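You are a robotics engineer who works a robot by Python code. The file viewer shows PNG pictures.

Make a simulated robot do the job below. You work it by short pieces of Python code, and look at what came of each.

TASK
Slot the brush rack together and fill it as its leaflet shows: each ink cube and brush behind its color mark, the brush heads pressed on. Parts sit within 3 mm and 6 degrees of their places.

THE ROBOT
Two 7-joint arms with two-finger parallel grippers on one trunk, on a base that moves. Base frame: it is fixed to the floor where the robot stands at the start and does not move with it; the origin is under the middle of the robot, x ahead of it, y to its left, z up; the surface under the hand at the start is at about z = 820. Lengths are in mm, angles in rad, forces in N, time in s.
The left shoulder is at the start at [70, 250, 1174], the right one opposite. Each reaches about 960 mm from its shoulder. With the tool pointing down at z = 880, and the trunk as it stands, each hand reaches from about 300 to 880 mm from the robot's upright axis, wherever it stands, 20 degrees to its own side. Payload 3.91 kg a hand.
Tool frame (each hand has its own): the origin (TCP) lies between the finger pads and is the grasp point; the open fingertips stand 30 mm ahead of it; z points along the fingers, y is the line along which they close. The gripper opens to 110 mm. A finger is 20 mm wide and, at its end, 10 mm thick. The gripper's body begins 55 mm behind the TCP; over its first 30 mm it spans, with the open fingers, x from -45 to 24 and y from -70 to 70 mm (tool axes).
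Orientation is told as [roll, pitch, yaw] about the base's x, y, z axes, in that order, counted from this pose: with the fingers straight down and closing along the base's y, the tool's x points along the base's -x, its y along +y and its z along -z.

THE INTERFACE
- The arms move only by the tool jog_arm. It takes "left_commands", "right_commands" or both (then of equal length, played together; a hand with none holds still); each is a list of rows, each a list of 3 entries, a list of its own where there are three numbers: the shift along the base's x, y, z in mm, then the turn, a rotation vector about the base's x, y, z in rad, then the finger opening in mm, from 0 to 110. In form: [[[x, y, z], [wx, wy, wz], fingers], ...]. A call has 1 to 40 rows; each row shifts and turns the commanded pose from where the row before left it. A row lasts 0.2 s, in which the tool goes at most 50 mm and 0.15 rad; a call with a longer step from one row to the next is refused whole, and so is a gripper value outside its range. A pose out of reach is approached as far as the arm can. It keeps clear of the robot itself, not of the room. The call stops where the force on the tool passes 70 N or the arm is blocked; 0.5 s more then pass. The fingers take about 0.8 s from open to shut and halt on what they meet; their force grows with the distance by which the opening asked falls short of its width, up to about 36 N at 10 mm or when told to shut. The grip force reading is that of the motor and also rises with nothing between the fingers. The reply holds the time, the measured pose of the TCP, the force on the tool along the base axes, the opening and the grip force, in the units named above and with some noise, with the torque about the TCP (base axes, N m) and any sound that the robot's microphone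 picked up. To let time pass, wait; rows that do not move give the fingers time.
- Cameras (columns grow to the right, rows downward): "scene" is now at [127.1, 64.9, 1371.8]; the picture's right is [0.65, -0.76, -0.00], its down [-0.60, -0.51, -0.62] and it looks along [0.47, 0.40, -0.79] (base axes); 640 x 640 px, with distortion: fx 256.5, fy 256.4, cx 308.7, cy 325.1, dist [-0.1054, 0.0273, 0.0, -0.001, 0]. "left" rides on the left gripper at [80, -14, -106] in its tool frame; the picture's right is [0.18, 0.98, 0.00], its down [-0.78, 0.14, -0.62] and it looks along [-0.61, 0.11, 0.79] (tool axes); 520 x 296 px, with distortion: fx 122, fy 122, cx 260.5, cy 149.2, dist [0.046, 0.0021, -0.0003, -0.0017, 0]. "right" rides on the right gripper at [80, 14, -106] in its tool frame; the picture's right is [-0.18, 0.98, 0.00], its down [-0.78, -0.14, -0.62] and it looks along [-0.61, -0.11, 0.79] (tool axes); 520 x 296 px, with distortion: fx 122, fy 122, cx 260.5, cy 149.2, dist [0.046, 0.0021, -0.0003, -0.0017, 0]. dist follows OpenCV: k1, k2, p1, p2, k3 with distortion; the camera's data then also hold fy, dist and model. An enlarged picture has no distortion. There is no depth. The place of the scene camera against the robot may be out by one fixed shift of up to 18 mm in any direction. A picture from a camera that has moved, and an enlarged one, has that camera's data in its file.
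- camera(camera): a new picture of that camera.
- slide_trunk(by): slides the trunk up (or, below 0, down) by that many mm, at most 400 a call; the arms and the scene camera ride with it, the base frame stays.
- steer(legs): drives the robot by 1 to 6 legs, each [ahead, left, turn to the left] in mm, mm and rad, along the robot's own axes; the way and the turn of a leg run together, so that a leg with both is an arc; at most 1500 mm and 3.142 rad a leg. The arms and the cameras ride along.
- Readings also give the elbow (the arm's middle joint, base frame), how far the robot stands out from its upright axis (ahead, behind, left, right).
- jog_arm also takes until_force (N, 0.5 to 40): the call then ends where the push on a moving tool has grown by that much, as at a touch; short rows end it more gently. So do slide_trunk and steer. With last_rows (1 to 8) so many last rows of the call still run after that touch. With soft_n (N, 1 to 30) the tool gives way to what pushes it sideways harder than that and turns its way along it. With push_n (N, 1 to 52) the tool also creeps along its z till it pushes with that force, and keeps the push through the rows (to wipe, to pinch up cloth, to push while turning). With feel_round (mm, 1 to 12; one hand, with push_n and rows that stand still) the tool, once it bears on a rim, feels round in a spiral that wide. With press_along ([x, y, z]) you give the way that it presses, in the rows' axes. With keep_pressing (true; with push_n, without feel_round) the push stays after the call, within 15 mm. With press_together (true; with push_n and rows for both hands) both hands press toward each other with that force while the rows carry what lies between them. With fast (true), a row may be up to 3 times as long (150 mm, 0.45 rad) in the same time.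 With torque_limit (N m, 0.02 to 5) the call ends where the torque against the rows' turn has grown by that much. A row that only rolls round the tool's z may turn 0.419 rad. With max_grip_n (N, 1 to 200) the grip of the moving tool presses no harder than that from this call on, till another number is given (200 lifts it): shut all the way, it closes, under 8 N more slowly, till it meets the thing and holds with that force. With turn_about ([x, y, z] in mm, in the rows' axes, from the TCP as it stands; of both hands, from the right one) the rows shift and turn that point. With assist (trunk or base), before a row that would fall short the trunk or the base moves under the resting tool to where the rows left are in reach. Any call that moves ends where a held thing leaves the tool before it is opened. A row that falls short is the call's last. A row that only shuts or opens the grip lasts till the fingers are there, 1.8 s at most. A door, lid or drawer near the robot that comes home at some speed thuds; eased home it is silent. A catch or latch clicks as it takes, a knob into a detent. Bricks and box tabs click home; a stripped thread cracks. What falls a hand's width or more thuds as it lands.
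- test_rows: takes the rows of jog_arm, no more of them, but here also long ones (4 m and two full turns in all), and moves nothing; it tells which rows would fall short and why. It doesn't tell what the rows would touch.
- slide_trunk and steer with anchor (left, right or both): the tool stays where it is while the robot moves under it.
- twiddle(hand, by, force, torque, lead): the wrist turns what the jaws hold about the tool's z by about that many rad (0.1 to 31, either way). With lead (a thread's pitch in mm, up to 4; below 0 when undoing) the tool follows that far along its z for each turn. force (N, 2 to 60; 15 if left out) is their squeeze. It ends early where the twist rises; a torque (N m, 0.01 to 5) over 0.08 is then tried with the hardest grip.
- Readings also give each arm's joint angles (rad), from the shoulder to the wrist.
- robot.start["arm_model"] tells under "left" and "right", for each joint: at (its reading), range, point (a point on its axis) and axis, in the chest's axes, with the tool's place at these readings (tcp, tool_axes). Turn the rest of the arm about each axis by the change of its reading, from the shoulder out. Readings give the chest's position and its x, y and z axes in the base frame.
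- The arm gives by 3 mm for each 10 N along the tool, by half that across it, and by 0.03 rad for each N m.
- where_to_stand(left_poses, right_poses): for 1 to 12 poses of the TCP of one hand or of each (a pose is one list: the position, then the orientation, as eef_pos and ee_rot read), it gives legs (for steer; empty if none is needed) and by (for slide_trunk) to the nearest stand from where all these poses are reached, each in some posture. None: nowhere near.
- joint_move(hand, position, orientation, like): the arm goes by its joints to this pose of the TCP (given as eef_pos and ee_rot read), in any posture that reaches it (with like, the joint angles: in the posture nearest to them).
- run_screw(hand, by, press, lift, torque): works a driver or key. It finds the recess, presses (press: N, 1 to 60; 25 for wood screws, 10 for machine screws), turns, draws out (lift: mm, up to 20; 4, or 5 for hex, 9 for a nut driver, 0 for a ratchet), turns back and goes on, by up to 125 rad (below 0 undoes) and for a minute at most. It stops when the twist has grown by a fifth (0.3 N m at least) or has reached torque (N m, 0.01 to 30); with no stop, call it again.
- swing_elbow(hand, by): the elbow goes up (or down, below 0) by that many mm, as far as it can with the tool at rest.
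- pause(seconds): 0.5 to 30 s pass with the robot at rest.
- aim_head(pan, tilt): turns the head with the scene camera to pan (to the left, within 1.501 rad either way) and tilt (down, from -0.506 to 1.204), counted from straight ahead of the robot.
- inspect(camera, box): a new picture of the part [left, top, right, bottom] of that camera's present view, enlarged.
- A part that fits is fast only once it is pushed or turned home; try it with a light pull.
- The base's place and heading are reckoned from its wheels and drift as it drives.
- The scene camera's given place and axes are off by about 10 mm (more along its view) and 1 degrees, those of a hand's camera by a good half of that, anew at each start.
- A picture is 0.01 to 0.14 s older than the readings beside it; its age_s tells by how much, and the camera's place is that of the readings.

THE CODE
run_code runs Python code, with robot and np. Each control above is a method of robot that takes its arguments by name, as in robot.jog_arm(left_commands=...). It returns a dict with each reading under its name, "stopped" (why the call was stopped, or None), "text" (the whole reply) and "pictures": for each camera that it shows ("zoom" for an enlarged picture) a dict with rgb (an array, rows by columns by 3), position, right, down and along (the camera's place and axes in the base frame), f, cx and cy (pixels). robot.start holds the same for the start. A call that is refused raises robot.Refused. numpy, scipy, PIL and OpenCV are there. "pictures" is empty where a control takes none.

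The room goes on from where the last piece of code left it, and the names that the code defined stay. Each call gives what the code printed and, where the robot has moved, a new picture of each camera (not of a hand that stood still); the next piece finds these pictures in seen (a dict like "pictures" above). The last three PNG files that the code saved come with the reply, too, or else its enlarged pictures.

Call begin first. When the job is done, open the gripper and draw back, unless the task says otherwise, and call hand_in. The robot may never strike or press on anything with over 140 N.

Request:
begin()

```text
The code runs in /workdir/runs/start0.
time_s: 0.0
left_eef_pos: [324.9, 502.5, 1125.8]
left_ee_rot: [0.0, 0.002, 0.001]
left_force: [-0.4, -0.1, 0.3]
left_wrist_torque: [0.03, 0.02, -0.01]
left_gripper_width: 110.2
left_gripper_force: 0.1
left_joint angles: [-1.138, 1.395, 1.646, 2.206, 1.822, -2.014, 0.513]
left_elbow: [23.8, 650.1, 1153.2]
right_eef_pos: [575.3, 46.9, 1131.4]
right_ee_rot: [-0.001, 0.002, 0.0]
right_force: [0.8, -0.3, -0.1]
right_wrist_torque: [-0.01, 0.0, 0.01]
right_gripper_width: 109.9
right_gripper_force: 0.1
right_joint angles: [1.627, 0.147, -1.248, 1.459, -1.553, 1.904, -1.819]
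right_elbow: [468.2, -287.5, 1205.3]
trunk travel left (down, up): [-609.0, 331.0]
robot x, y, heading: [-2.3, -1.1, -0.004]
stands out: [624.0, 290.0, 720.0, 363.0]
chest position: [4.7, 2.2, 1172.7]
chest axes: [[1.0, 0.0, -0.003], [0.0, 1.0, -0.002], [0.003, 0.002, 1.0]]
head pan, tilt: [0.707, 0.904]
at 0 s; pictures: scene, right, left
```

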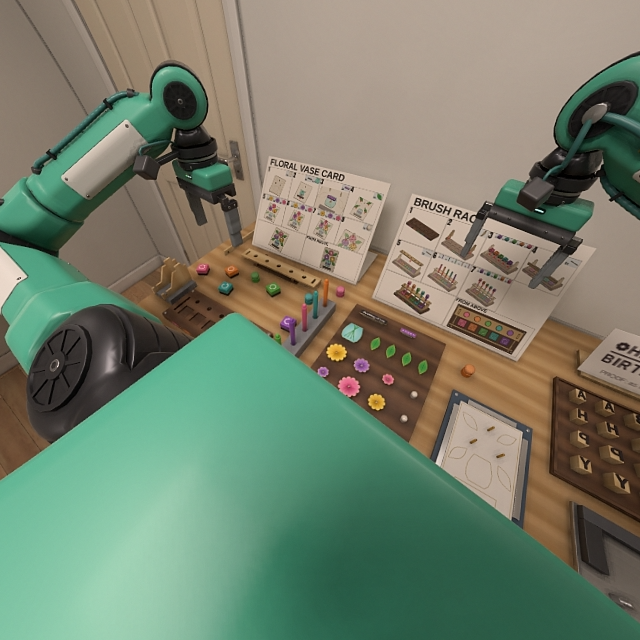

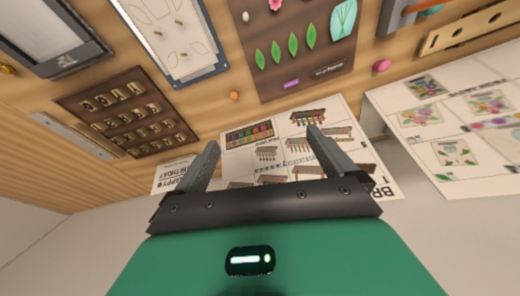

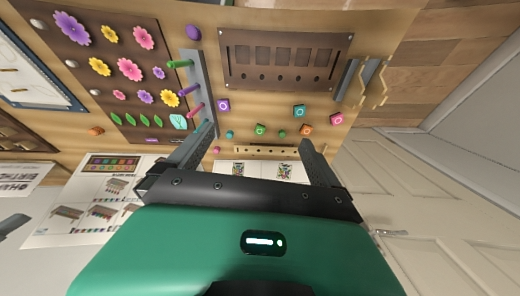

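```python
r=robot.inspect(camera="scene", box=[370,180,600,370])
print(r['text'])
print({k:v for k,v in r['pictures']['zoom'].items() if k!='rgb'}, r['pictures']['zoom']['rgb'].shape)
r=robot.inspect(camera="scene", box=[140,220,360,380])
r=robot.inspect(camera="left", box=[160,0,410,170])
print(robot.start.keys())
print(robot.start['arm_model'])
```

```text
2.43 times; it has an f, cx and cy of its own
{'position': array([ 127.1,   64.9, 1371.8]), 'right': array([ 6.489e-01, -7.609e-01, -5.000e-04]), 'down': array([-0.6   , -0.5113, -0.6152]), 'along': array([ 0.4679,  0.3995, -0.7883]), 'f': 622.3, 'cx': -150.4, 'cy': 455.7, 'age_s': 0.09} (640, 640, 3)
dict_keys(['stopped', 'text', 'time_s', 'left_eef_pos', 'left_ee_rot', 'left_force', 'left_wrist_torque', 'left_gripper_width', 'left_gripper_force', 'left_joint angles', 'left_elbow', 'right_eef_pos', 'right_ee_rot', 'right_force', 'right_wrist_torque', 'right_gripper_width', 'right_gripper_force', 'right_joint angles', 'right_elbow', 'trunk travel left (down, up)', 'robot x, y, heading', 'stands out', 'chest position', 'chest axes', 'head pan, tilt', 'pictures', 'arm_model'])
{'left': {'at': [-1.13865, 1.39417, 1.64637, 2.20697, 1.8216, -2.01359, 0.51278], 'range': [[-1.15192, 2.96706], [-0.40143, 2.56563], [-2.56563, 2.56563], [0.03491, 2.51327], [-2.86234, 2.86234], [-2.00713, 2.00713], [-3.00197, 3.00197]], 'point': [[66.4, 172.1, 0.9], [66.4, 247.7, 1.0], [47.3, 365.8, -7.6], [19.9, 645.0, -18.2], [120.5, 610.3, 37.4], [318.0, 498.3, 145.9], [318.3, 498.5, 90.9]], 'axis': [[0.0, -1.0, -0.002], [0.4215, 0.0018, -0.9068], [0.1593, -0.9846, 0.0721], [0.4878, 0.015, -0.8728], [-0.7851, 0.4448, -0.4311], [-0.4909, -0.8712, -0.005], [-0.0049, -0.0029, 1.0]], 'slides': [False, False, False, False, False, False, False],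 'tcp': [318.9, 498.9, -44.1], 'tool_axes': [[-1.0, 0.0003, -0.0049], [0.0003, 1.0, 0.0029], [0.0049, 0.0029, -1.0]]}, 'right': {'at': [1.62682, 0.14696, -1.24861, 1.45857, -1.55264, 1.90363, -1.81811], 'range': [[-1.15192, 2.96706], [-0.40143, 2.56563], [-2.56563, 2.56563], [0.03491, 2.51327], [-2.86234, 2.86234], [-2.00713, 2.00713], [-3.00197, 3.00197]], 'point': [[66.4, -176.7, 0.2], [66.4, -252.3, 0.0], [184.9, -269.9, 7.0], [463.8, -292.2, 29.8], [510.4, -188.8, 69.3], [568.2, 41.5, 152.5], [568.5, 41.7, 97.5]], 'axis': [[0.0, -1.0, -0.002], [0.059, 0.002, -0.9983], [0.9875, -0.1465, 0.058], [-0.1022, -0.315, 0.9436], [0.2298, 0.9154, 0.3305], [-0.9695, 0.2449, -0.0041], [0.0049, 0.0028, -1.0]], 'slides': [False, False, False, False, False, False, False], 'tcp': [569.2, 42.1, -37.5], 'tool_axes': [[-1.0, 0.0001, -0.0049], [0.0001, 1.0, 0.0028], [0.0049, 0.0028, -1.0]]}}
at 0 s; pictures: 002_zoom.png, 003_zoom.png, 004_zoom.png
```

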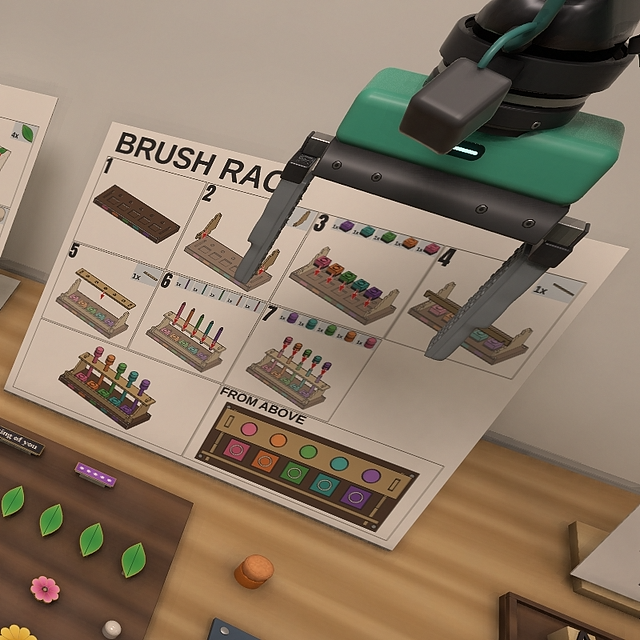

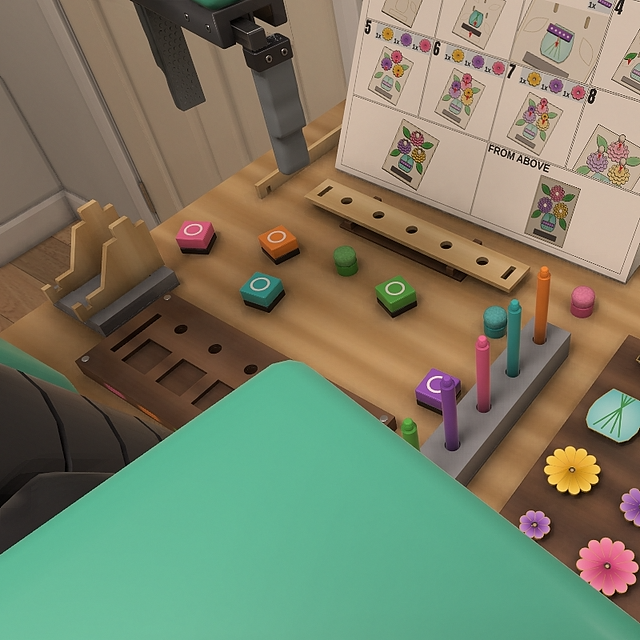

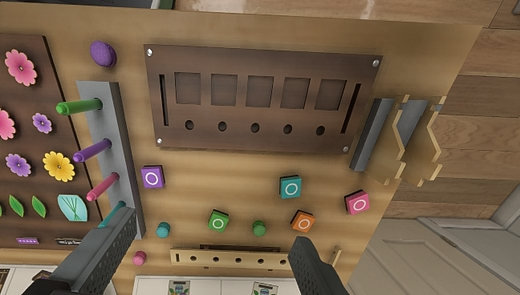

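```python
import cv2, json
from PIL import Image
from scipy.spatial.transform import Rotation as Rot
def rows(d,w=(0,0,0),g=110,step=45,astep=0.13,n=None):
    d=np.array(d,float);w=np.array(w,float)
    if n is None: n=int(max(1,np.ceil(np.linalg.norm(d)/step),np.ceil(np.linalg.norm(w)/astep)))
    return [[(d/n).tolist(),(w/n).tolist(),float(g)] for i in range(n)]
r=robot.jog_arm(right_commands=rows([-130,-300,0]))
print(r['text'])
a=robot.inspect(camera="scene", box=[385,195,495,305])
a=robot.inspect(camera="scene", box=[470,210,590,330])
a=robot.inspect(camera="scene", box=[380,255,540,365])
```

```text
time_s: 2.1
left_eef_pos: [325.0, 502.0, 1126.7]
left_ee_rot: [0.0, 0.002, 0.001]
left_force: [0.6, 0.0, 0.0]
left_wrist_torque: [0.01, -0.02, 0.01]
left_gripper_width: 110.2
left_gripper_force: 0.1
left_joint angles: [-1.138, 1.398, 1.648, 2.199, 1.824, -2.018, 0.511]
left_elbow: [22.7, 645.5, 1152.6]
right_eef_pos: [447.4, -255.9, 1132.9]
right_ee_rot: [0.002, 0.0, 0.0]
right_force: [0.2, 0.3, 0.5]
right_wrist_torque: [0.03, 0.0, 0.0]
right_gripper_width: 109.9
right_gripper_force: 0.1
right_joint angles: [1.808, 1.014, -1.393, 2.142, -1.255, 1.813, -1.963]
right_elbow: [290.3, -576.3, 1226.7]
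right joints allow a turn about the tool's z of: [5.061, -1.047]
trunk travel left (down, up): [-609.0, 331.0]
robot x, y, heading: [-2.3, -1.1, -0.004]
stands out: [498.0, 290.0, 718.0, 653.0]
chest position: [2.4, 0.6, 1171.6]
chest axes: [[1.0, 0.0003, -0.0018], [-0.0003, 1.0, -0.0001], [0.0018, 0.0001, 1.0]]
head pan, tilt: [0.707, 0.904]
at 2 s; pictures: scene, right, 006_zoom.png, 007_zoom.png, 008_zoom.png
```

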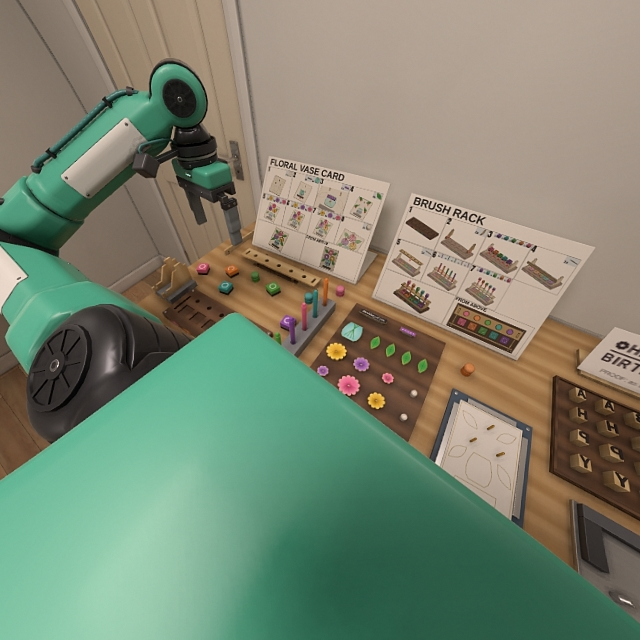

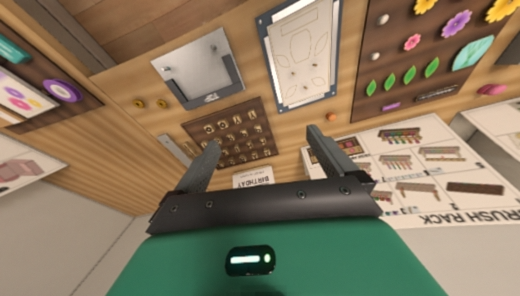

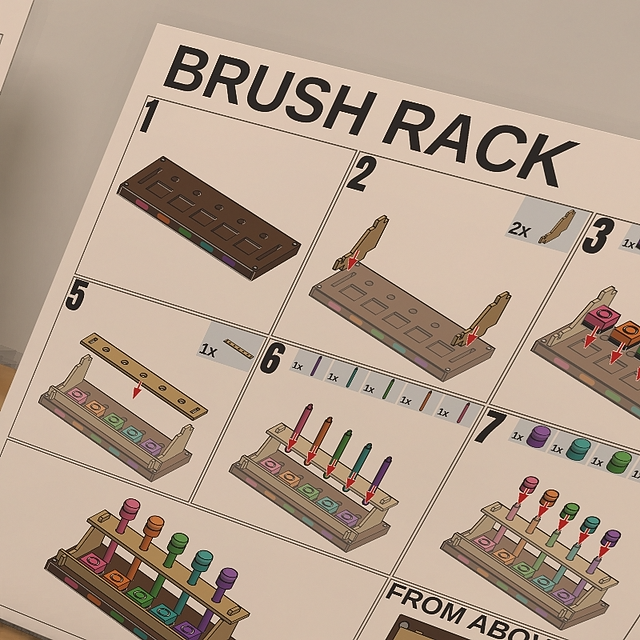

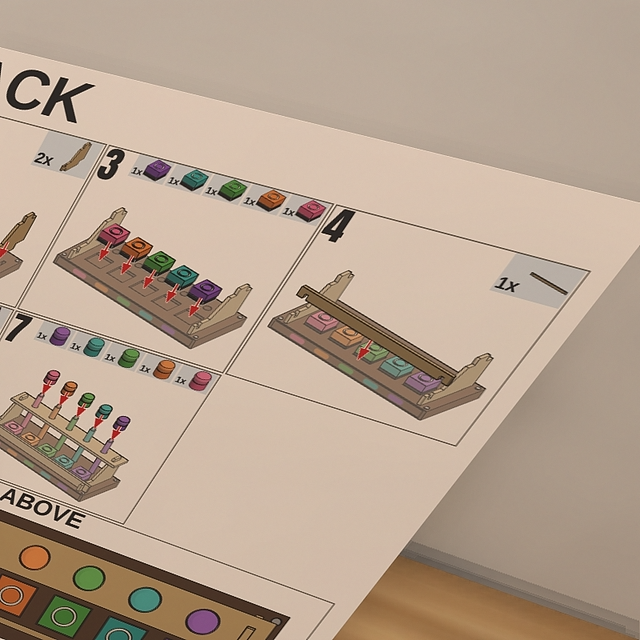

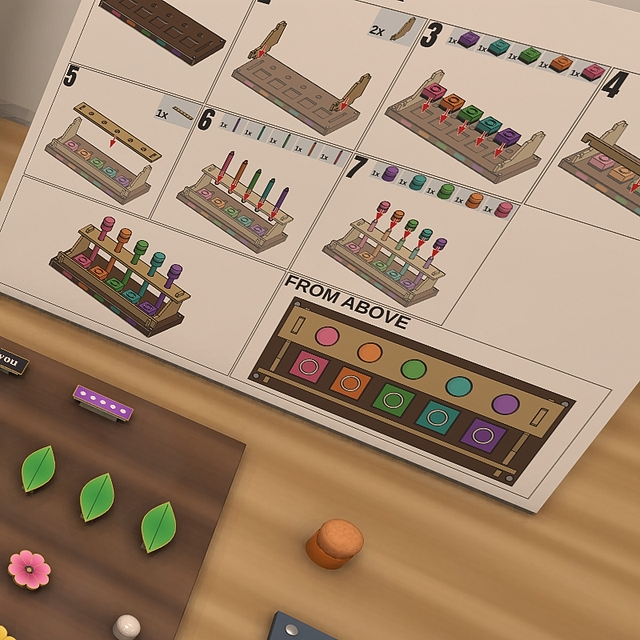

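```python
def ray(p,uv):
    uv=np.array(uv,float).reshape(-1,2)
    fx=p['f']; fy=p.get('fy',fx)
    if 'dist' in p and p['dist'] is not None:
        K=np.array([[fx,0,p['cx']],[0,fy,p['cy']],[0,0,1]])
        n=cv2.undistortPointsIter(uv.reshape(-1,1,2),K,np.array(p['dist'],float),None,None,(cv2.TERM_CRITERIA_COUNT|cv2.TERM_CRITERIA_EPS,100,1e-9)).reshape(-1,2)
    else:
        n=np.c_[(uv[:,0]-p['cx'])/fx,(uv[:,1]-p['cy'])/fy]
    d=n[:,:1]*np.array(p['right'])+n[:,1:]*np.array(p['down'])+np.array(p['along'])
    return d/np.linalg.norm(d,axis=1,keepdims=True)
def hit(p,uv,z):
    d=ray(p,uv); o=np.array(p['position'])
    return (o+d*((z-o[2])/d[:,2:3])).squeeze()
def proj(p,P):
    P=np.array(P,float).reshape(-1,3)-np.array(p['position'])
    c=np.c_[P@p['right'],P@p['down'],P@p['along']]
    fx=p['f']; fy=p.get('fy',fx)
    K=np.array([[fx,0,p['cx']],[0,fy,p['cy']],[0,0,1]])
    dist=np.array(p['dist'],float) if 'dist' in p and p['dist'] is not None else np.zeros(5)
    return cv2.projectPoints(c,np.zeros(3),np.zeros(3),K,dist)[0].reshape(-1,2)
np.set_printoptions(precision=1,suppress=True,linewidth=160)
S=seen['scene']; L=robot.start['pictures']['left']
print({k:v for k,v in S.items() if k!='rgb'})
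print({k:v for k,v in L.items() if k!='rgb'})
for n,uv in dict(orangehead=(468,372),pinkhead=(340,292),leafL=(373,298),leafR=(518,360),card=(252,245),cardR=(358,284),tabcorner=(143,295),tabfar=(240,235)).items(): print(n,hit(S,uv,820))
for n,uv in dict(b1=(219,28),b2=(354,34),b3=(334,91),b4=(226,91),edge1=(120,2),edge2=(420,14),far=(340,150),purple=(193,32)).items(): print(n,hit(L,uv,820))
a=robot.inspect(camera="scene", box=[430,215,490,275])
a=robot.inspect(camera="scene", box=[515,240,585,300])
a=robot.inspect(camera="scene", box=[385,240,445,320])
```

```text
{'position': array([ 125.3,   62.4, 1369.9]), 'right': array([ 0.6, -0.8, -0. ]), 'down': array([-0.6, -0.5, -0.6]), 'along': array([ 0.5,  0.4, -0.8]), 'f': 256.5, 'cx': 308.7, 'cy': 325.1, 'fy': 256.4, 'dist': array([-0.1,  0. ,  0. , -0. ,  0. ]), 'model': 'radial', 'age_s': 0.098}
{'position': array([ 246.3,  489.3, 1231.9]), 'right': array([-0.2,  1. , -0. ]), 'down': array([0.8, 0.1, 0.6]), 'along': array([ 0.6,  0.1, -0.8]), 'f': 122.0, 'cx': 260.5, 'cy': 149.2, 'fy': 122.0, 'dist': array([ 0.,  0., -0., -0.,  0.]), 'model': 'radial', 'age_s': 0.074}
orangehead [596.4 -53.6 820. ]
pinkhead [611.9 353.2 820. ]
leafL [656.2 262.9 820. ]
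leafR [ 720.2 -150.5  820. ]
card [602.6 744.6 820. ]
cardR [677.9 331.2 820. ]
tabcorner [206.3 817.7 820. ]
tabfar [617.4 832.1 820. ]
b1 [224.3 386.2 820. ]
b2 [180.  703.4 820. ]
b3 [299.1 727.3 820. ]
b4 [356.7 400.7 820. ]
edge1 [231.8 189.5 820. ]
edge2 [135.9 819.8 820. ]
far [505.5 877.  820. ]
purple [243.5 325.9 820. ]
at 2 s; pictures: 010_zoom.png, 011_zoom.png, 012_zoom.png
```

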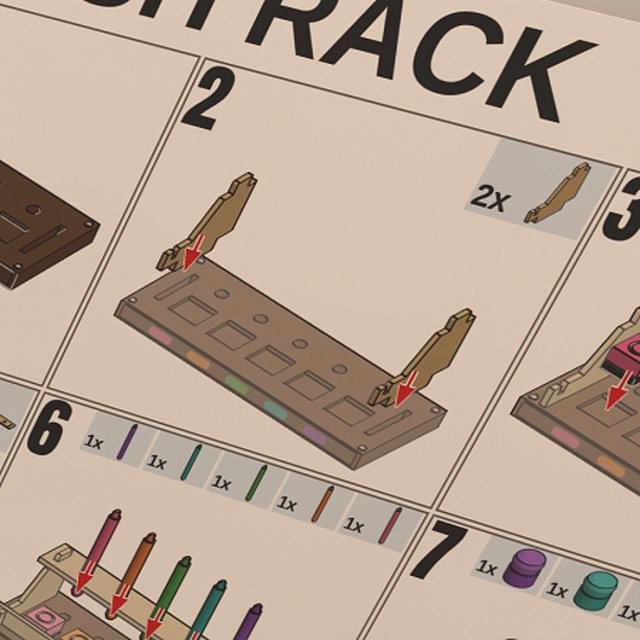

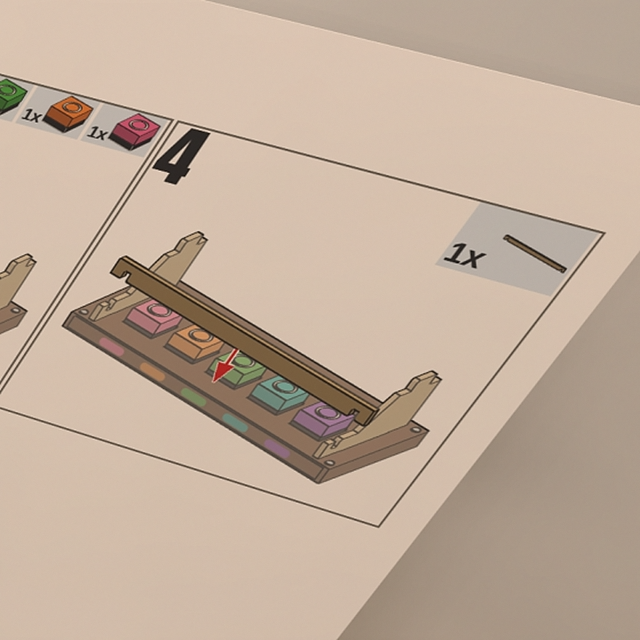

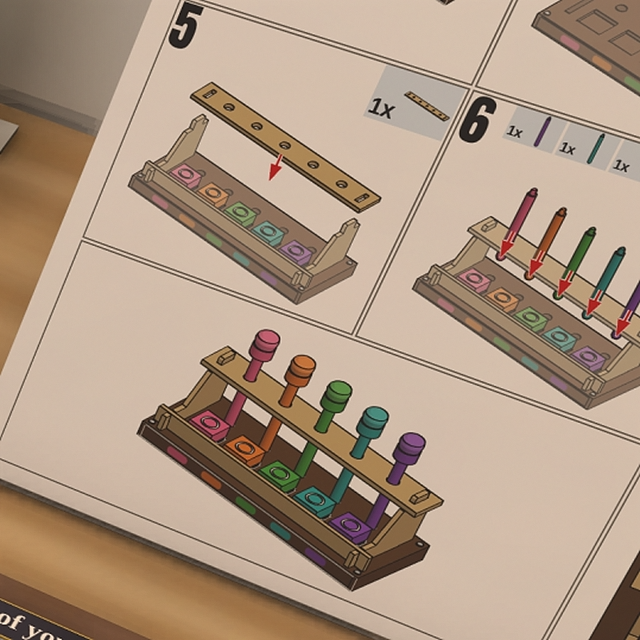

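```python
def save(p,name,scale=1):
    im=Image.fromarray(p['rgb'] if isinstance(p,dict) else p)
    if scale!=1: im=im.resize((int(im.width*scale),int(im.height*scale)),Image.BICUBIC)
    im.save(name)
r=robot.aim_head(pan=1.5,tilt=0.7); print(r['text'])
save(robot.camera(camera='scene')['pictures']['scene'],'a.png')
r=robot.aim_head(pan=-1.5,tilt=0.7)
save(robot.camera(camera='scene')['pictures']['scene'],'b.png')
r=robot.aim_head(pan=0,tilt=1.1)
```

```text
time_s: 3.6
left_eef_pos: [326.6, 502.5, 1124.8]
left_ee_rot: [0.0, 0.002, 0.001]
left_force: [-0.9, 0.6, -0.7]
left_wrist_torque: [-0.01, 0.0, 0.02]
left_gripper_width: 110.2
left_gripper_force: 0.0
left_joint angles: [-1.138, 1.396, 1.648, 2.201, 1.824, -2.018, 0.511]
left_elbow: [22.7, 645.5, 1152.6]
right_eef_pos: [446.8, -255.1, 1132.2]
right_ee_rot: [-0.003, 0.002, 0.0]
right_force: [0.7, 0.3, 0.3]
right_wrist_torque: [0.0, -0.01, -0.01]
right_gripper_width: 109.9
right_gripper_force: 0.0
right_joint angles: [1.806, 1.012, -1.395, 2.142, -1.255, 1.815, -1.962]
right_elbow: [289.9, -580.4, 1229.8]
trunk travel left (down, up): [-609.0, 331.0]
robot x, y, heading: [-2.3, -1.1, -0.004]
stands out: [500.0, 290.0, 718.0, 651.0]
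chest position: [1.7, -0.1, 1170.6]
chest axes: [[1.0, 0.0, -0.0023], [0.0, 1.0, -0.0007], [0.0023, 0.0007, 1.0]]
head pan, tilt: [1.497, 0.7]
at 9 s; pictures: scene, a.png, b.png
```

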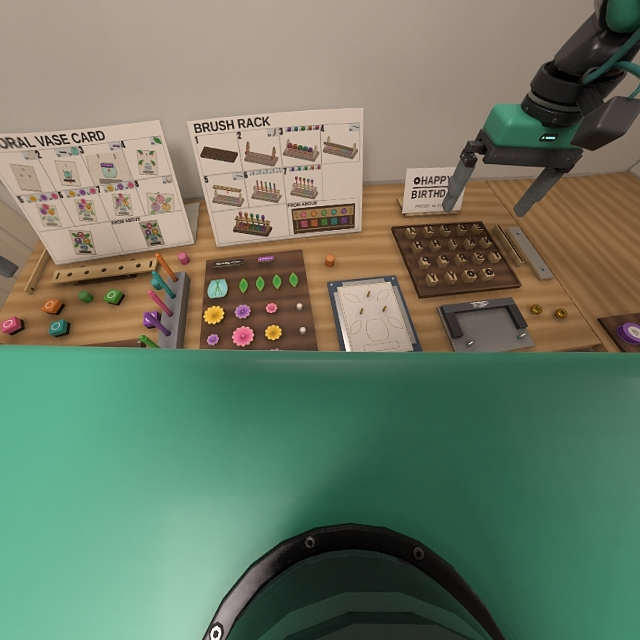

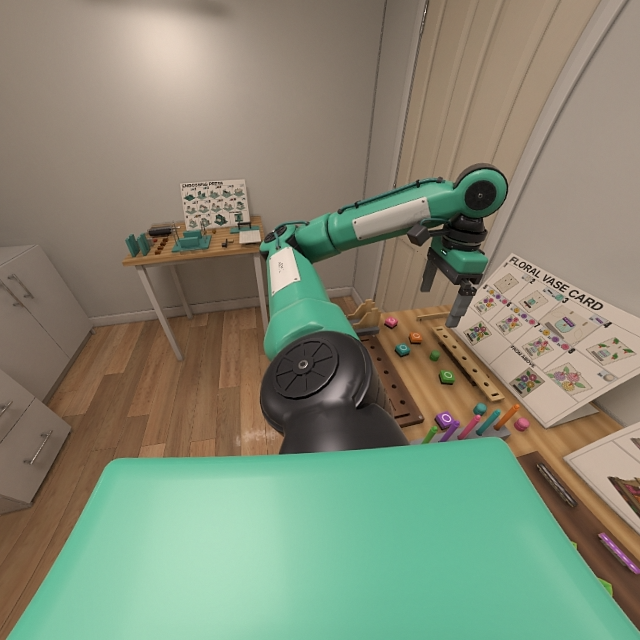

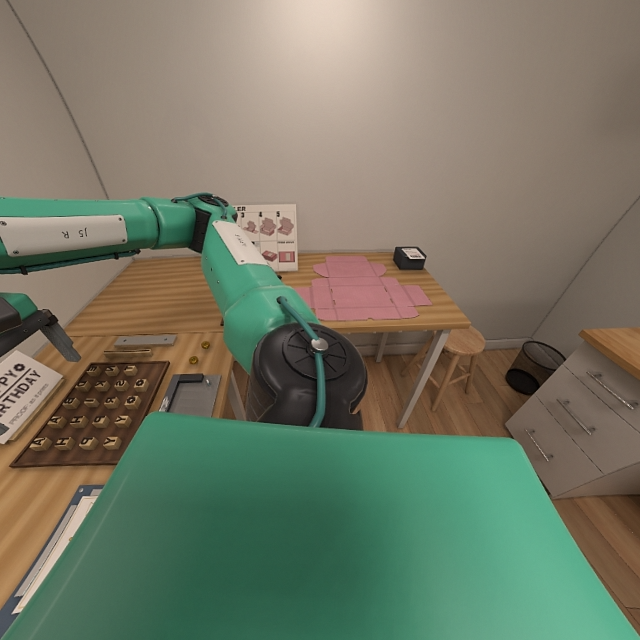

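```python
r=robot.aim_head(pan=1.5,tilt=0.7)
A=robot.camera(camera='scene')['pictures']['scene']
for n,uv in dict(cab1=(70,430),cab2=(28,505),cab3=(92,330),leg=(180,360),wall=(355,292)).items(): print(n,hit(A,uv,0))
r=robot.aim_head(pan=-1.5,tilt=0.7)
A=robot.camera(camera='scene')['pictures']['scene']
for n,uv in dict(cab1=(508,428),cab2=(552,497),leg=(400,428)).items(): print(n,hit(A,uv,0))
for n,uv in dict(t1=(470,323),t2=(232,335)).items(): print(n,hit(A,uv,820))
r=robot.aim_head(pan=0.3,tilt=0.95)
print(robot.where_to_stand(left_poses=[[270,560,880,0,0,0.15],[560,600,880,0,0,0.15],[240,790,900,0,0,0.15]],right_poses=[[270,450,880,0,0,0.15],[596,-54,860,0,0,0.15]]))
```

```text
cab1 [-1325.5   881.8     0. ]
cab2 [-1279.3   501.2     0. ]
cab3 [-1727.8  1826.      0. ]
leg [-802.7 1421.6    0. ]
wall [ 673.9 2223.8    0. ]
cab1 [-1089.2  -890.2     0. ]
cab2 [-1129.2  -523.6     0. ]
leg [-420.8 -869.8    0. ]
t1 [-478.6 -843.3  820. ]
t2 [ 360.4 -716.5  820. ]
{'stopped': None, 'text': 'legs: [[0.0, 75.0, 0.0], [0.0, 0.0, 0.262]]\nby: -100.0', 'legs': [[0.0, 75.0, 0.0], [0.0, 0.0, 0.262]], 'by': -100.0, 'pictures': {}}
at 16 s; pictures: scene
```

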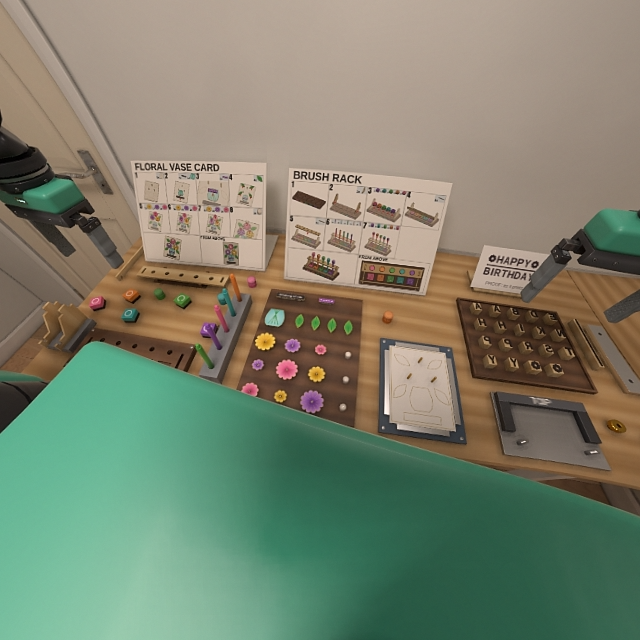

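```python
r=robot.steer(legs=[[-140,0,0],[0,0,0.148],[0,360,0]]); print(r['text'])
r=robot.aim_head(pan=0.1,tilt=0.85)
```

```text
time_s: 19.8
left_eef_pos: [46.8, 904.3, 1125.8]
left_ee_rot: [0.003, 0.003, 0.15]
left_force: [0.3, -0.7, -0.5]
left_wrist_torque: [0.01, 0.01, -0.02]
left_gripper_width: 110.2
left_gripper_force: 0.1
left_joint angles: [-1.136, 1.398, 1.649, 2.203, 1.826, -2.018, 0.513]
left_elbow: [-271.8, 1008.0, 1155.9]
right_eef_pos: [283.9, 172.9, 1131.4]
right_ee_rot: [0.001, 0.002, 0.153]
right_force: [0.8, -0.3, 0.2]
right_wrist_torque: [0.02, -0.01, -0.01]
right_gripper_width: 109.9
right_gripper_force: 0.1
right_joint angles: [1.806, 1.014, -1.395, 2.142, -1.257, 1.815, -1.963]
right_elbow: [177.6, -165.7, 1230.8]
trunk travel left (down, up): [-607.0, 333.0]
robot x, y, heading: [-198.9, 361.9, 0.151]
stands out: [500.0, 290.0, 716.0, 654.0]
chest position: [-195.5, 360.3, 1171.4]
chest axes: [[0.9885, 0.1513, -0.0023], [-0.1513, 0.9885, 0.0013], [0.0025, -0.001, 1.0]]
head pan, tilt: [0.298, 0.949]
at 21 s; pictures: scene, right, left
```

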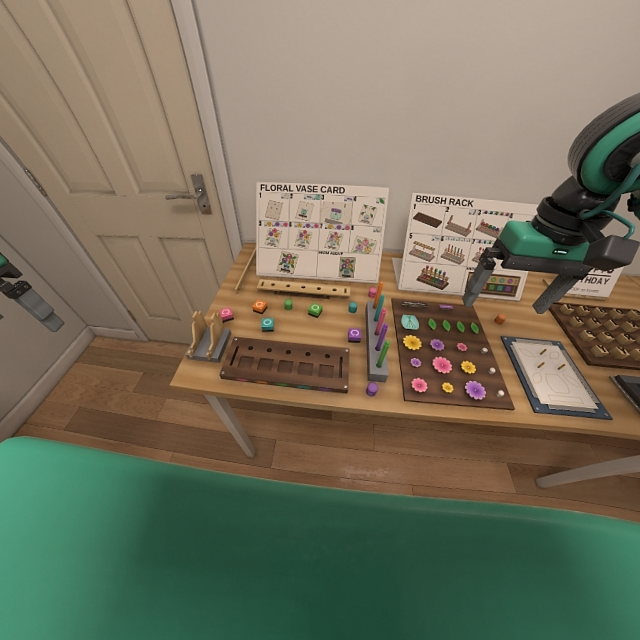

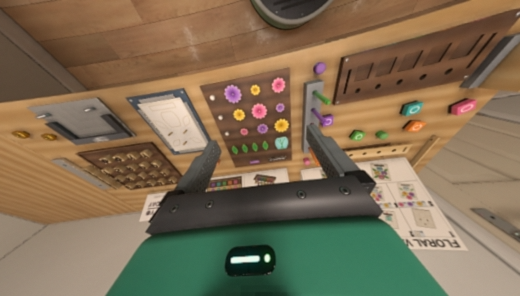

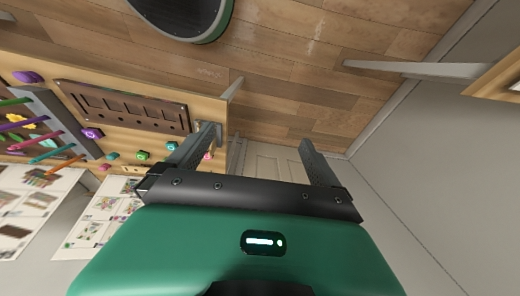

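```python
Z1=robot.inspect(camera="scene", box=[170,290,277,397])['pictures']['zoom']
Z2=robot.inspect(camera="scene", box=[225,235,365,335])['pictures']['zoom']
Z3=robot.inspect(camera="scene", box=[290,275,415,400])['pictures']['zoom']
```

```text
at 21 s; pictures: 029_zoom.png, 030_zoom.png, 031_zoom.png
```

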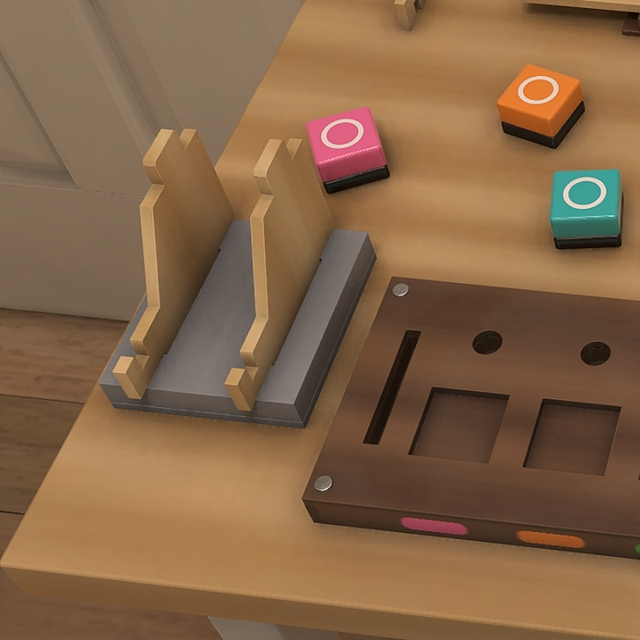

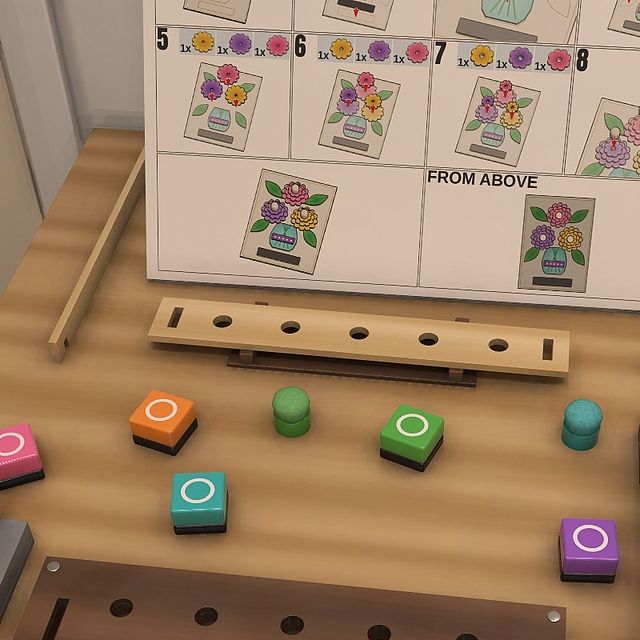

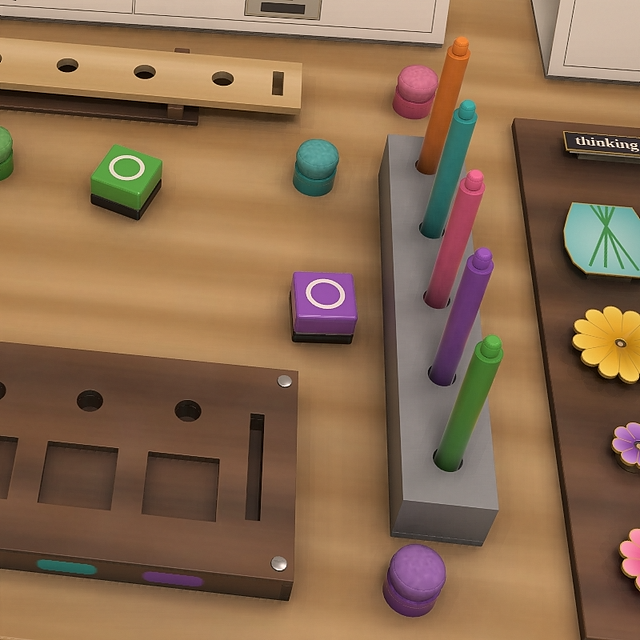

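```python
np.set_printoptions(precision=2,suppress=True,linewidth=170)
P=[];Q=[];C=[];CS=[]
for i in range(8):
    r=robot.pause(seconds=0.5); P.append(r['left_eef_pos']+r['left_ee_rot'] if isinstance(r['left_eef_pos'],list) else np.r_[r['left_eef_pos'],r['left_ee_rot']]); Q.append(r['chest position'])
    c=robot.camera(camera='left'); p=c['pictures']['left']; C.append(np.r_[p['position'],p['along']*1000])
    p=robot.camera(camera='scene')['pictures']['scene']; CS.append(np.r_[p['position'],p['along']*1000])
print(c.keys(), c['text'])
P=np.array(P);P[:,3:]*=1000
print(P);print(np.array(Q));print(np.array(C));print(np.array(CS))
```

```text
dict_keys(['stopped', 'text', 'taken', 'pictures']) taken
[[  46.6  906.  1126.1   -1.     2.   151. ]
 [  46.6  906.  1126.1   -1.     2.   151. ]
 [  46.6  906.1 1126.1   -1.     2.   151. ]
 [  46.6  906.1 1126.1   -1.     2.   151. ]
 [  46.6  906.1 1126.1   -1.     2.   151. ]
 [  46.6  906.1 1126.1   -1.     2.   151. ]
 [  46.6  906.1 1126.1   -1.     2.   151. ]
 [  46.6  906.1 1126.1   -1.     2.   151. ]]
[[-195.6  362.6 1171.2]
 [-195.6  362.6 1171.2]
 [-195.7  362.7 1171.2]
 [-195.6  362.7 1171.2]
 [-195.6  362.7 1171.2]
 [-195.6  362.6 1171.2]
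 [-195.6  362.7 1171.2]
 [-195.6  362.7 1171.2]]
[[ -29.2  880.8 1231.8  580.8  198.1 -789.5]
 [ -29.2  880.9 1231.7  580.8  198.  -789.5]
 [ -29.2  880.9 1231.7  580.8  198.1 -789.5]
 [ -29.2  880.9 1231.7  580.8  198.  -789.5]
 [ -29.2  880.9 1231.7  580.8  198.1 -789.5]
 [ -29.2  880.9 1231.7  580.8  198.  -789.5]
 [ -29.2  880.9 1231.7  580.8  198.  -789.5]
 [ -29.2  880.9 1231.7  580.8  198.  -789.5]]
[[ -49.6  394.9 1375.   636.8  164.6 -753.3]
 [ -49.6  394.9 1375.   636.8  164.6 -753.3]
 [ -49.6  394.9 1375.   636.8  164.6 -753.3]
 [ -49.6  394.9 1375.   636.8  164.6 -753.3]
 [ -49.6  394.9 1375.   636.8  164.6 -753.3]
 [ -49.6  394.9 1375.   636.8  164.6 -753.3]
 [ -49.6  394.9 1375.   636.8  164.6 -753.3]
 [ -49.6  394.9 1375.   636.8  164.6 -753.3]]
at 25 s; pictures: scene
```

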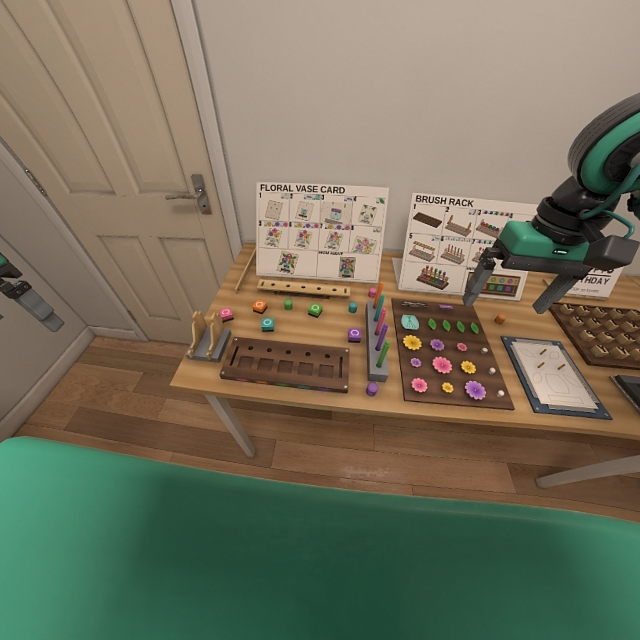

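```python
R0=np.diag([-1.,1,-1])
def Rof(rpy): return Rot.from_euler('xyz',rpy).as_matrix()@R0
def rpyof(R): return Rot.from_matrix(R@R0).as_euler('xyz')
def Rz(a): return Rot.from_rotvec([0,0,a]).as_matrix()
TH=0.15
last={}
cmd={}; grip={'left':110,'right':110}
def meas(r,h): return np.array(r[h+'_eef_pos'],float),Rof(r[h+'_ee_rot'])
def sync(r,h): cmd[h]=meas(r,h)
r=robot.pause(seconds=0.5); sync(r,'left'); sync(r,'right'); last['r']=r
def brief(r,h):
    p,R=meas(r,h)
    print(h,'pos',p,'rot',np.round(r[h+'_ee_rot'],3).tolist(),'F',r[h+'_force'],'T',r[h+'_wrist_torque'],'w',r[h+'_gripper_width'],'gf',r[h+'_gripper_force'],'| meas-cmd',p-cmd[h][0],'| stop:',r['stopped'])
    ex=[l for l in r['text'].split('\n') if not any(l.startswith(k) for k in ['time_s','left_','right_','trunk travel','robot x','stands out','chest','head pan','left joints allow','right joints allow'])]
    if ex: print('   ',ex)
def mkrows(h,pos=None,R=None,g=None,step=40,astep=0.12,n=None):
    p0,Rc=cmd[h]
    pos=p0 if pos is None else np.array(pos,float); R=Rc if R is None else R
    g=grip[h] if g is None else g
    w=Rot.from_matrix(R@Rc.T).as_rotvec()
    return rows(pos-p0,w,g,step,astep,n),pos,R,g
def go(h,pos=None,R=None,g=None,step=40,astep=0.12,n=None,hold=0,quiet=False,**kw):
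    rw,pos,R,g=mkrows(h,pos,R,g,step,astep,n)
    rw=rw+[[[0,0,0],[0,0,0],float(g)]]*hold
    r=robot.jog_arm(**{h+'_commands':rw},**kw)
    grip[h]=g; cmd[h]=(pos,R); last['r']=r
    if not quiet or r['stopped']: brief(r,h)
    if r['stopped']: sync(r,h)
    return r
def rel(h,d,**kw): return go(h,cmd[h][0]+np.array(d,float),**kw)
def test(h,pos=None,R=None):
    rw,_,_,_=mkrows(h,pos,R)
    print(robot.test_rows(**{h+'_commands':rw})['text'])
def Rd(yaw,pitch=0,roll=0): return Rz(yaw)@Rot.from_euler('xyz',[roll,pitch,0]).as_matrix()@R0
test('left',[250,570,1050],Rd(TH))
r=go('left',[250,570,1050],Rd(TH)); print(r['text'])
```

```text
every row is in reach
left pos [ 250.4  566.6 1050. ] rot [0.001, 0.002, 0.151] F [0.4, 0.1, -0.7] T [0.01, 0.04, 0.01] w 110.2 gf 0.1 | meas-cmd [ 0.4 -3.4  0. ] | stop: None
time_s: 28.9
left_eef_pos: [250.4, 566.6, 1050.0]
left_ee_rot: [0.001, 0.002, 0.151]
left_force: [0.4, 0.1, -0.7]
left_wrist_torque: [0.01, 0.04, 0.01]
left_gripper_width: 110.2
left_gripper_force: 0.1
left_joint angles: [-0.967, 2.522, 1.065, 2.087, 1.946, -1.239, 1.279]
left_elbow: [76.7, 879.4, 1353.5]
right_eef_pos: [283.5, 175.2, 1132.6]
right_ee_rot: [0.001, 0.002, 0.153]
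right_force: [0.4, -0.8, -0.1]
right_wrist_torque: [0.02, 0.02, -0.02]
right_gripper_width: 109.9
right_gripper_force: 0.0
right_joint angles: [1.801, 1.016, -1.388, 2.145, -1.257, 1.817, -1.962]
right_elbow: [179.3, -170.4, 1227.1]
left joints allow a turn about the tool's z of: [4.189, -1.745]
trunk travel left (down, up): [-607.0, 333.0]
robot x, y, heading: [-198.8, 361.8, 0.151]
stands out: [524.0, 290.0, 549.0, 654.0]
chest position: [-195.1, 361.8, 1172.3]
chest axes: [[0.9885, 0.1514, -0.0033], [-0.1514, 0.9885, 0.0004], [0.0034, 0.0001, 1.0]]
head pan, tilt: [0.101, 0.85]
at 29 s; pictures: scene, left
```

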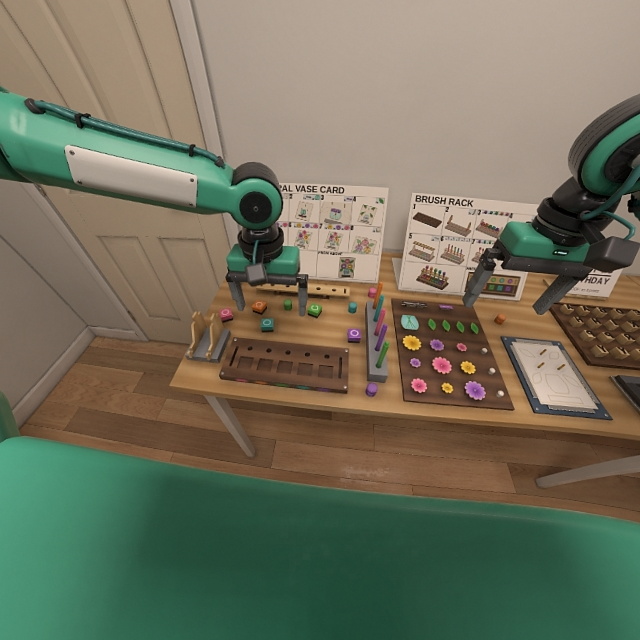

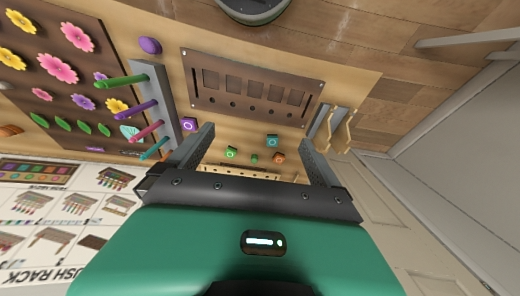

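```python
r=robot.swing_elbow(hand='left',by=-130); print(r['text']); brief(r,'left')
def basepic(cam): return robot.camera(camera=cam)['pictures'][cam]
def zoomat(cam,P,k=6,bp=None,cor=None):
    bp=bp or basepic(cam)
    H,W=bp['rgb'].shape[:2]
    u,v=proj(cor(bp) if cor else bp,P)[0]
    w,h=W/k/2,H/k/2
    u=np.clip(u,w,W-w);v=np.clip(v,h,H-h)
    z=robot.inspect(camera=cam,box=[int(round(u-w)),int(round(v-h)),int(round(u+w)),int(round(v+h))])['pictures']['zoom']
    z['cam']=cam
    return z
S=basepic('scene')
rough=dict(pink=(226,313),orange=(259,305),teal=(267,323),green=(315,308),purple=(354,332))
F={k:hit(S,v,842) for k,v in rough.items()}
for k,v in dict(sFL=(237,338),sFR=(346,350),sNL=(223,374),sNR=(345,387)).items(): F[k]=hit(S,v,838)
print(F)
z=zoomat('left',F['teal'],4); print({k:v for k,v in z.items() if k!='rgb'},z['rgb'].shape)
z=zoomat('left',F['sNR'],4)
z=zoomat('left',[240,790,880],3)
```

```text
time_s: 29.9
left_eef_pos: [250.6, 567.0, 1049.8]
left_ee_rot: [0.001, 0.002, 0.151]
left_force: [-1.0, 0.3, 1.2]
left_wrist_torque: [0.0, -0.02, -0.01]
left_gripper_width: 110.2
left_gripper_force: 0.0
left_joint angles: [-1.152, 2.459, 1.285, 2.086, 1.847, -1.403, 1.333]
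left_elbow: [90.0, 895.5, 1299.2]
left hand out of reach, approached as far as the arm can: row 1
right_eef_pos: [283.5, 175.2, 1132.5]
right_ee_rot: [0.001, 0.002, 0.153]
right_force: [0.1, 0.0, -0.9]
right_wrist_torque: [-0.03, -0.02, 0.0]
right_gripper_width: 109.9
right_gripper_force: 0.1
right_joint angles: [1.801, 1.016, -1.388, 2.145, -1.257, 1.819, -1.96]
right_elbow: [179.3, -170.4, 1227.1]
trunk travel left (down, up): [-607.0, 333.0]
robot x, y, heading: [-198.8, 361.8, 0.151]
stands out: [523.0, 290.0, 564.0, 654.0]
chest position: [-194.5, 361.3, 1172.4]
chest axes: [[0.9885, 0.1515, -0.0034], [-0.1515, 0.9885, 0.0005], [0.0034, 0.0, 1.0]]
head pan, tilt: [0.101, 0.85]
left pos [ 250.6  567.  1049.8] rot [0.001, 0.002, 0.151] F [-1.0, 0.3, 1.2] T [0.0, -0.02, -0.01] w 110.2 gf 0.0 | meas-cmd [ 0.6 -3.  -0.2] | stop: None
    ['left hand out of reach, approached as far as the arm can: row 1']
{'pink': array([386.88, 755.04, 842.  ]), 'orange': array([441.62, 673.47, 842.  ]), 'teal': array([380.27, 624.87, 842.  ]), 'green': array([470.73, 509.3 , 842.  ]), 'purple': array([408.43, 385.7 , 842.  ]), 'sFL': array([312.64, 686.05, 838.  ]), 'sFR': array([346.93, 397.29, 838.  ]), 'sNL': array([201.87, 672.31, 838.  ]), 'sNR': array([242.36, 382.52, 838.  ])}
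{'position': array([ 174.4,  540.6, 1157.2]), 'right': array([-0.32,  0.95, -0.  ]), 'down': array([0.75, 0.26, 0.61]), 'along': array([ 0.58,  0.2 , -0.79]), 'f': 488.9, 'cx': 241.8, 'cy': 168.0, 'age_s': 0.085, 'cam': 'left'} (295, 520, 3)
at 30 s; pictures: scene, 064_zoom.png, 066_zoom.png, 068_zoom.png
```

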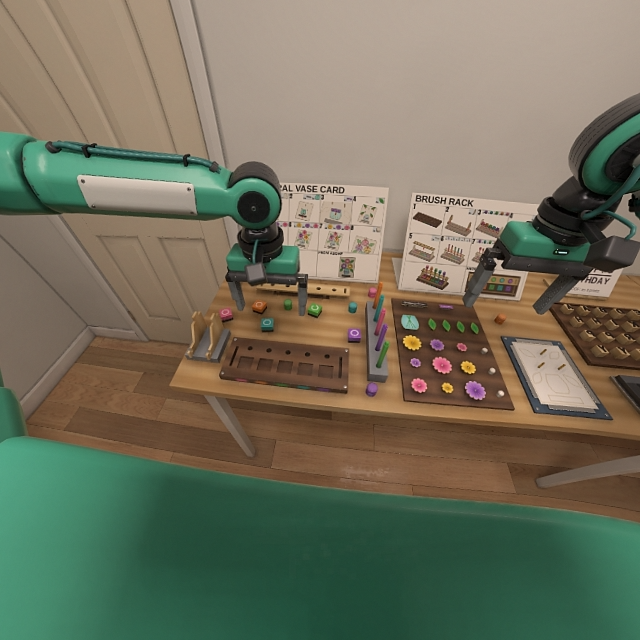

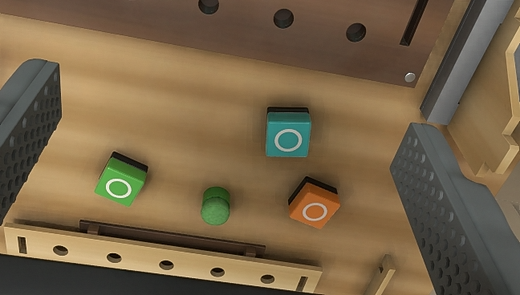

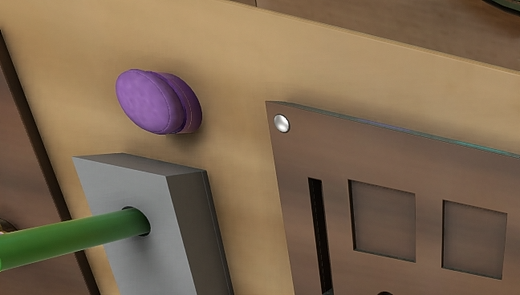

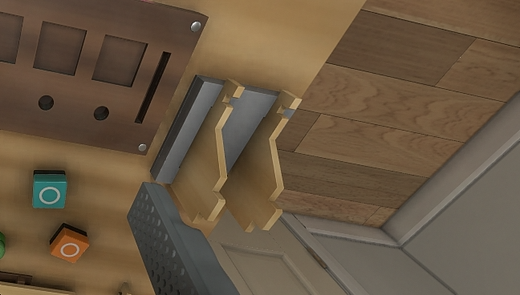

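```python
r=go('left',[120,780,1150],Rd(TH)); print(r['left_joint angles'])
q=np.array(r['left_joint angles']); like=[q[0]+np.pi,np.pi-q[1],q[2]-np.pi,q[3],q[4],q[5],q[6]]
print(like)
try:
    r=robot.joint_move(hand='left',position=[150,760,1150],orientation=[0,0,TH],like=[float(x) for x in like]); print(r['text']); cmd['left']=(np.array([150,760,1150.]),Rd(TH)); brief(r,'left')
except robot.Refused as e: print('refused',e)
```

```text
left pos [ 119.1  781.  1152.2] rot [0.002, -0.001, 0.15] F [-0.4, -0.6, 0.0] T [0.0, 0.01, -0.02] w 110.2 gf 0.2 | meas-cmd [-0.9  1.   2.2] | stop: None
[-0.6, 1.794, 1.068, 2.253, 2.005, -1.792, 0.901]
[np.float64(2.541592653589793), np.float64(1.347592653589793), np.float64(-2.073592653589793), np.float64(2.253), np.float64(2.005), np.float64(-1.792), np.float64(0.901)]
time_s: 39.6
left_eef_pos: [150.8, 761.6, 1150.5]
left_ee_rot: [-0.001, 0.001, 0.148]
left_force: [-0.2, 0.1, -0.1]
left_wrist_torque: [0.02, -0.01, -0.01]
left_gripper_width: 110.2
left_gripper_force: 0.0
left_joint angles: [2.4, 1.255, -1.983, 2.208, 1.995, -1.731, 0.932]
left_elbow: [-122.3, 1002.2, 1274.7]
right_eef_pos: [283.5, 174.9, 1131.9]
right_ee_rot: [0.0, 0.002, 0.153]
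right_force: [-0.4, 0.7, 0.0]
right_wrist_torque: [-0.02, 0.0, 0.03]
right_gripper_width: 109.9
right_gripper_force: 0.2
right_joint angles: [1.792, 1.016, -1.384, 2.147, -1.262, 1.817, -1.962]
right_elbow: [176.5, -169.9, 1227.6]
trunk travel left (down, up): [-607.0, 333.0]
robot x, y, heading: [-198.8, 361.8, 0.151]
stands out: [500.0, 290.0, 703.0, 653.0]
chest position: [-196.4, 361.5, 1175.3]
chest axes: [[0.9885, 0.1515, -0.0028], [-0.1515, 0.9885, -0.0002], [0.0027, 0.0006, 1.0]]
head pan, tilt: [0.101, 0.85]
left pos [ 150.8  761.6 1150.5] rot [-0.001, 0.001, 0.148] F [-0.2, 0.1, -0.1] T [0.02, -0.01, -0.01] w 110.2 gf 0.0 | meas-cmd [0.8 1.6 0.5] | stop: None
at 40 s; pictures: scene, left
```

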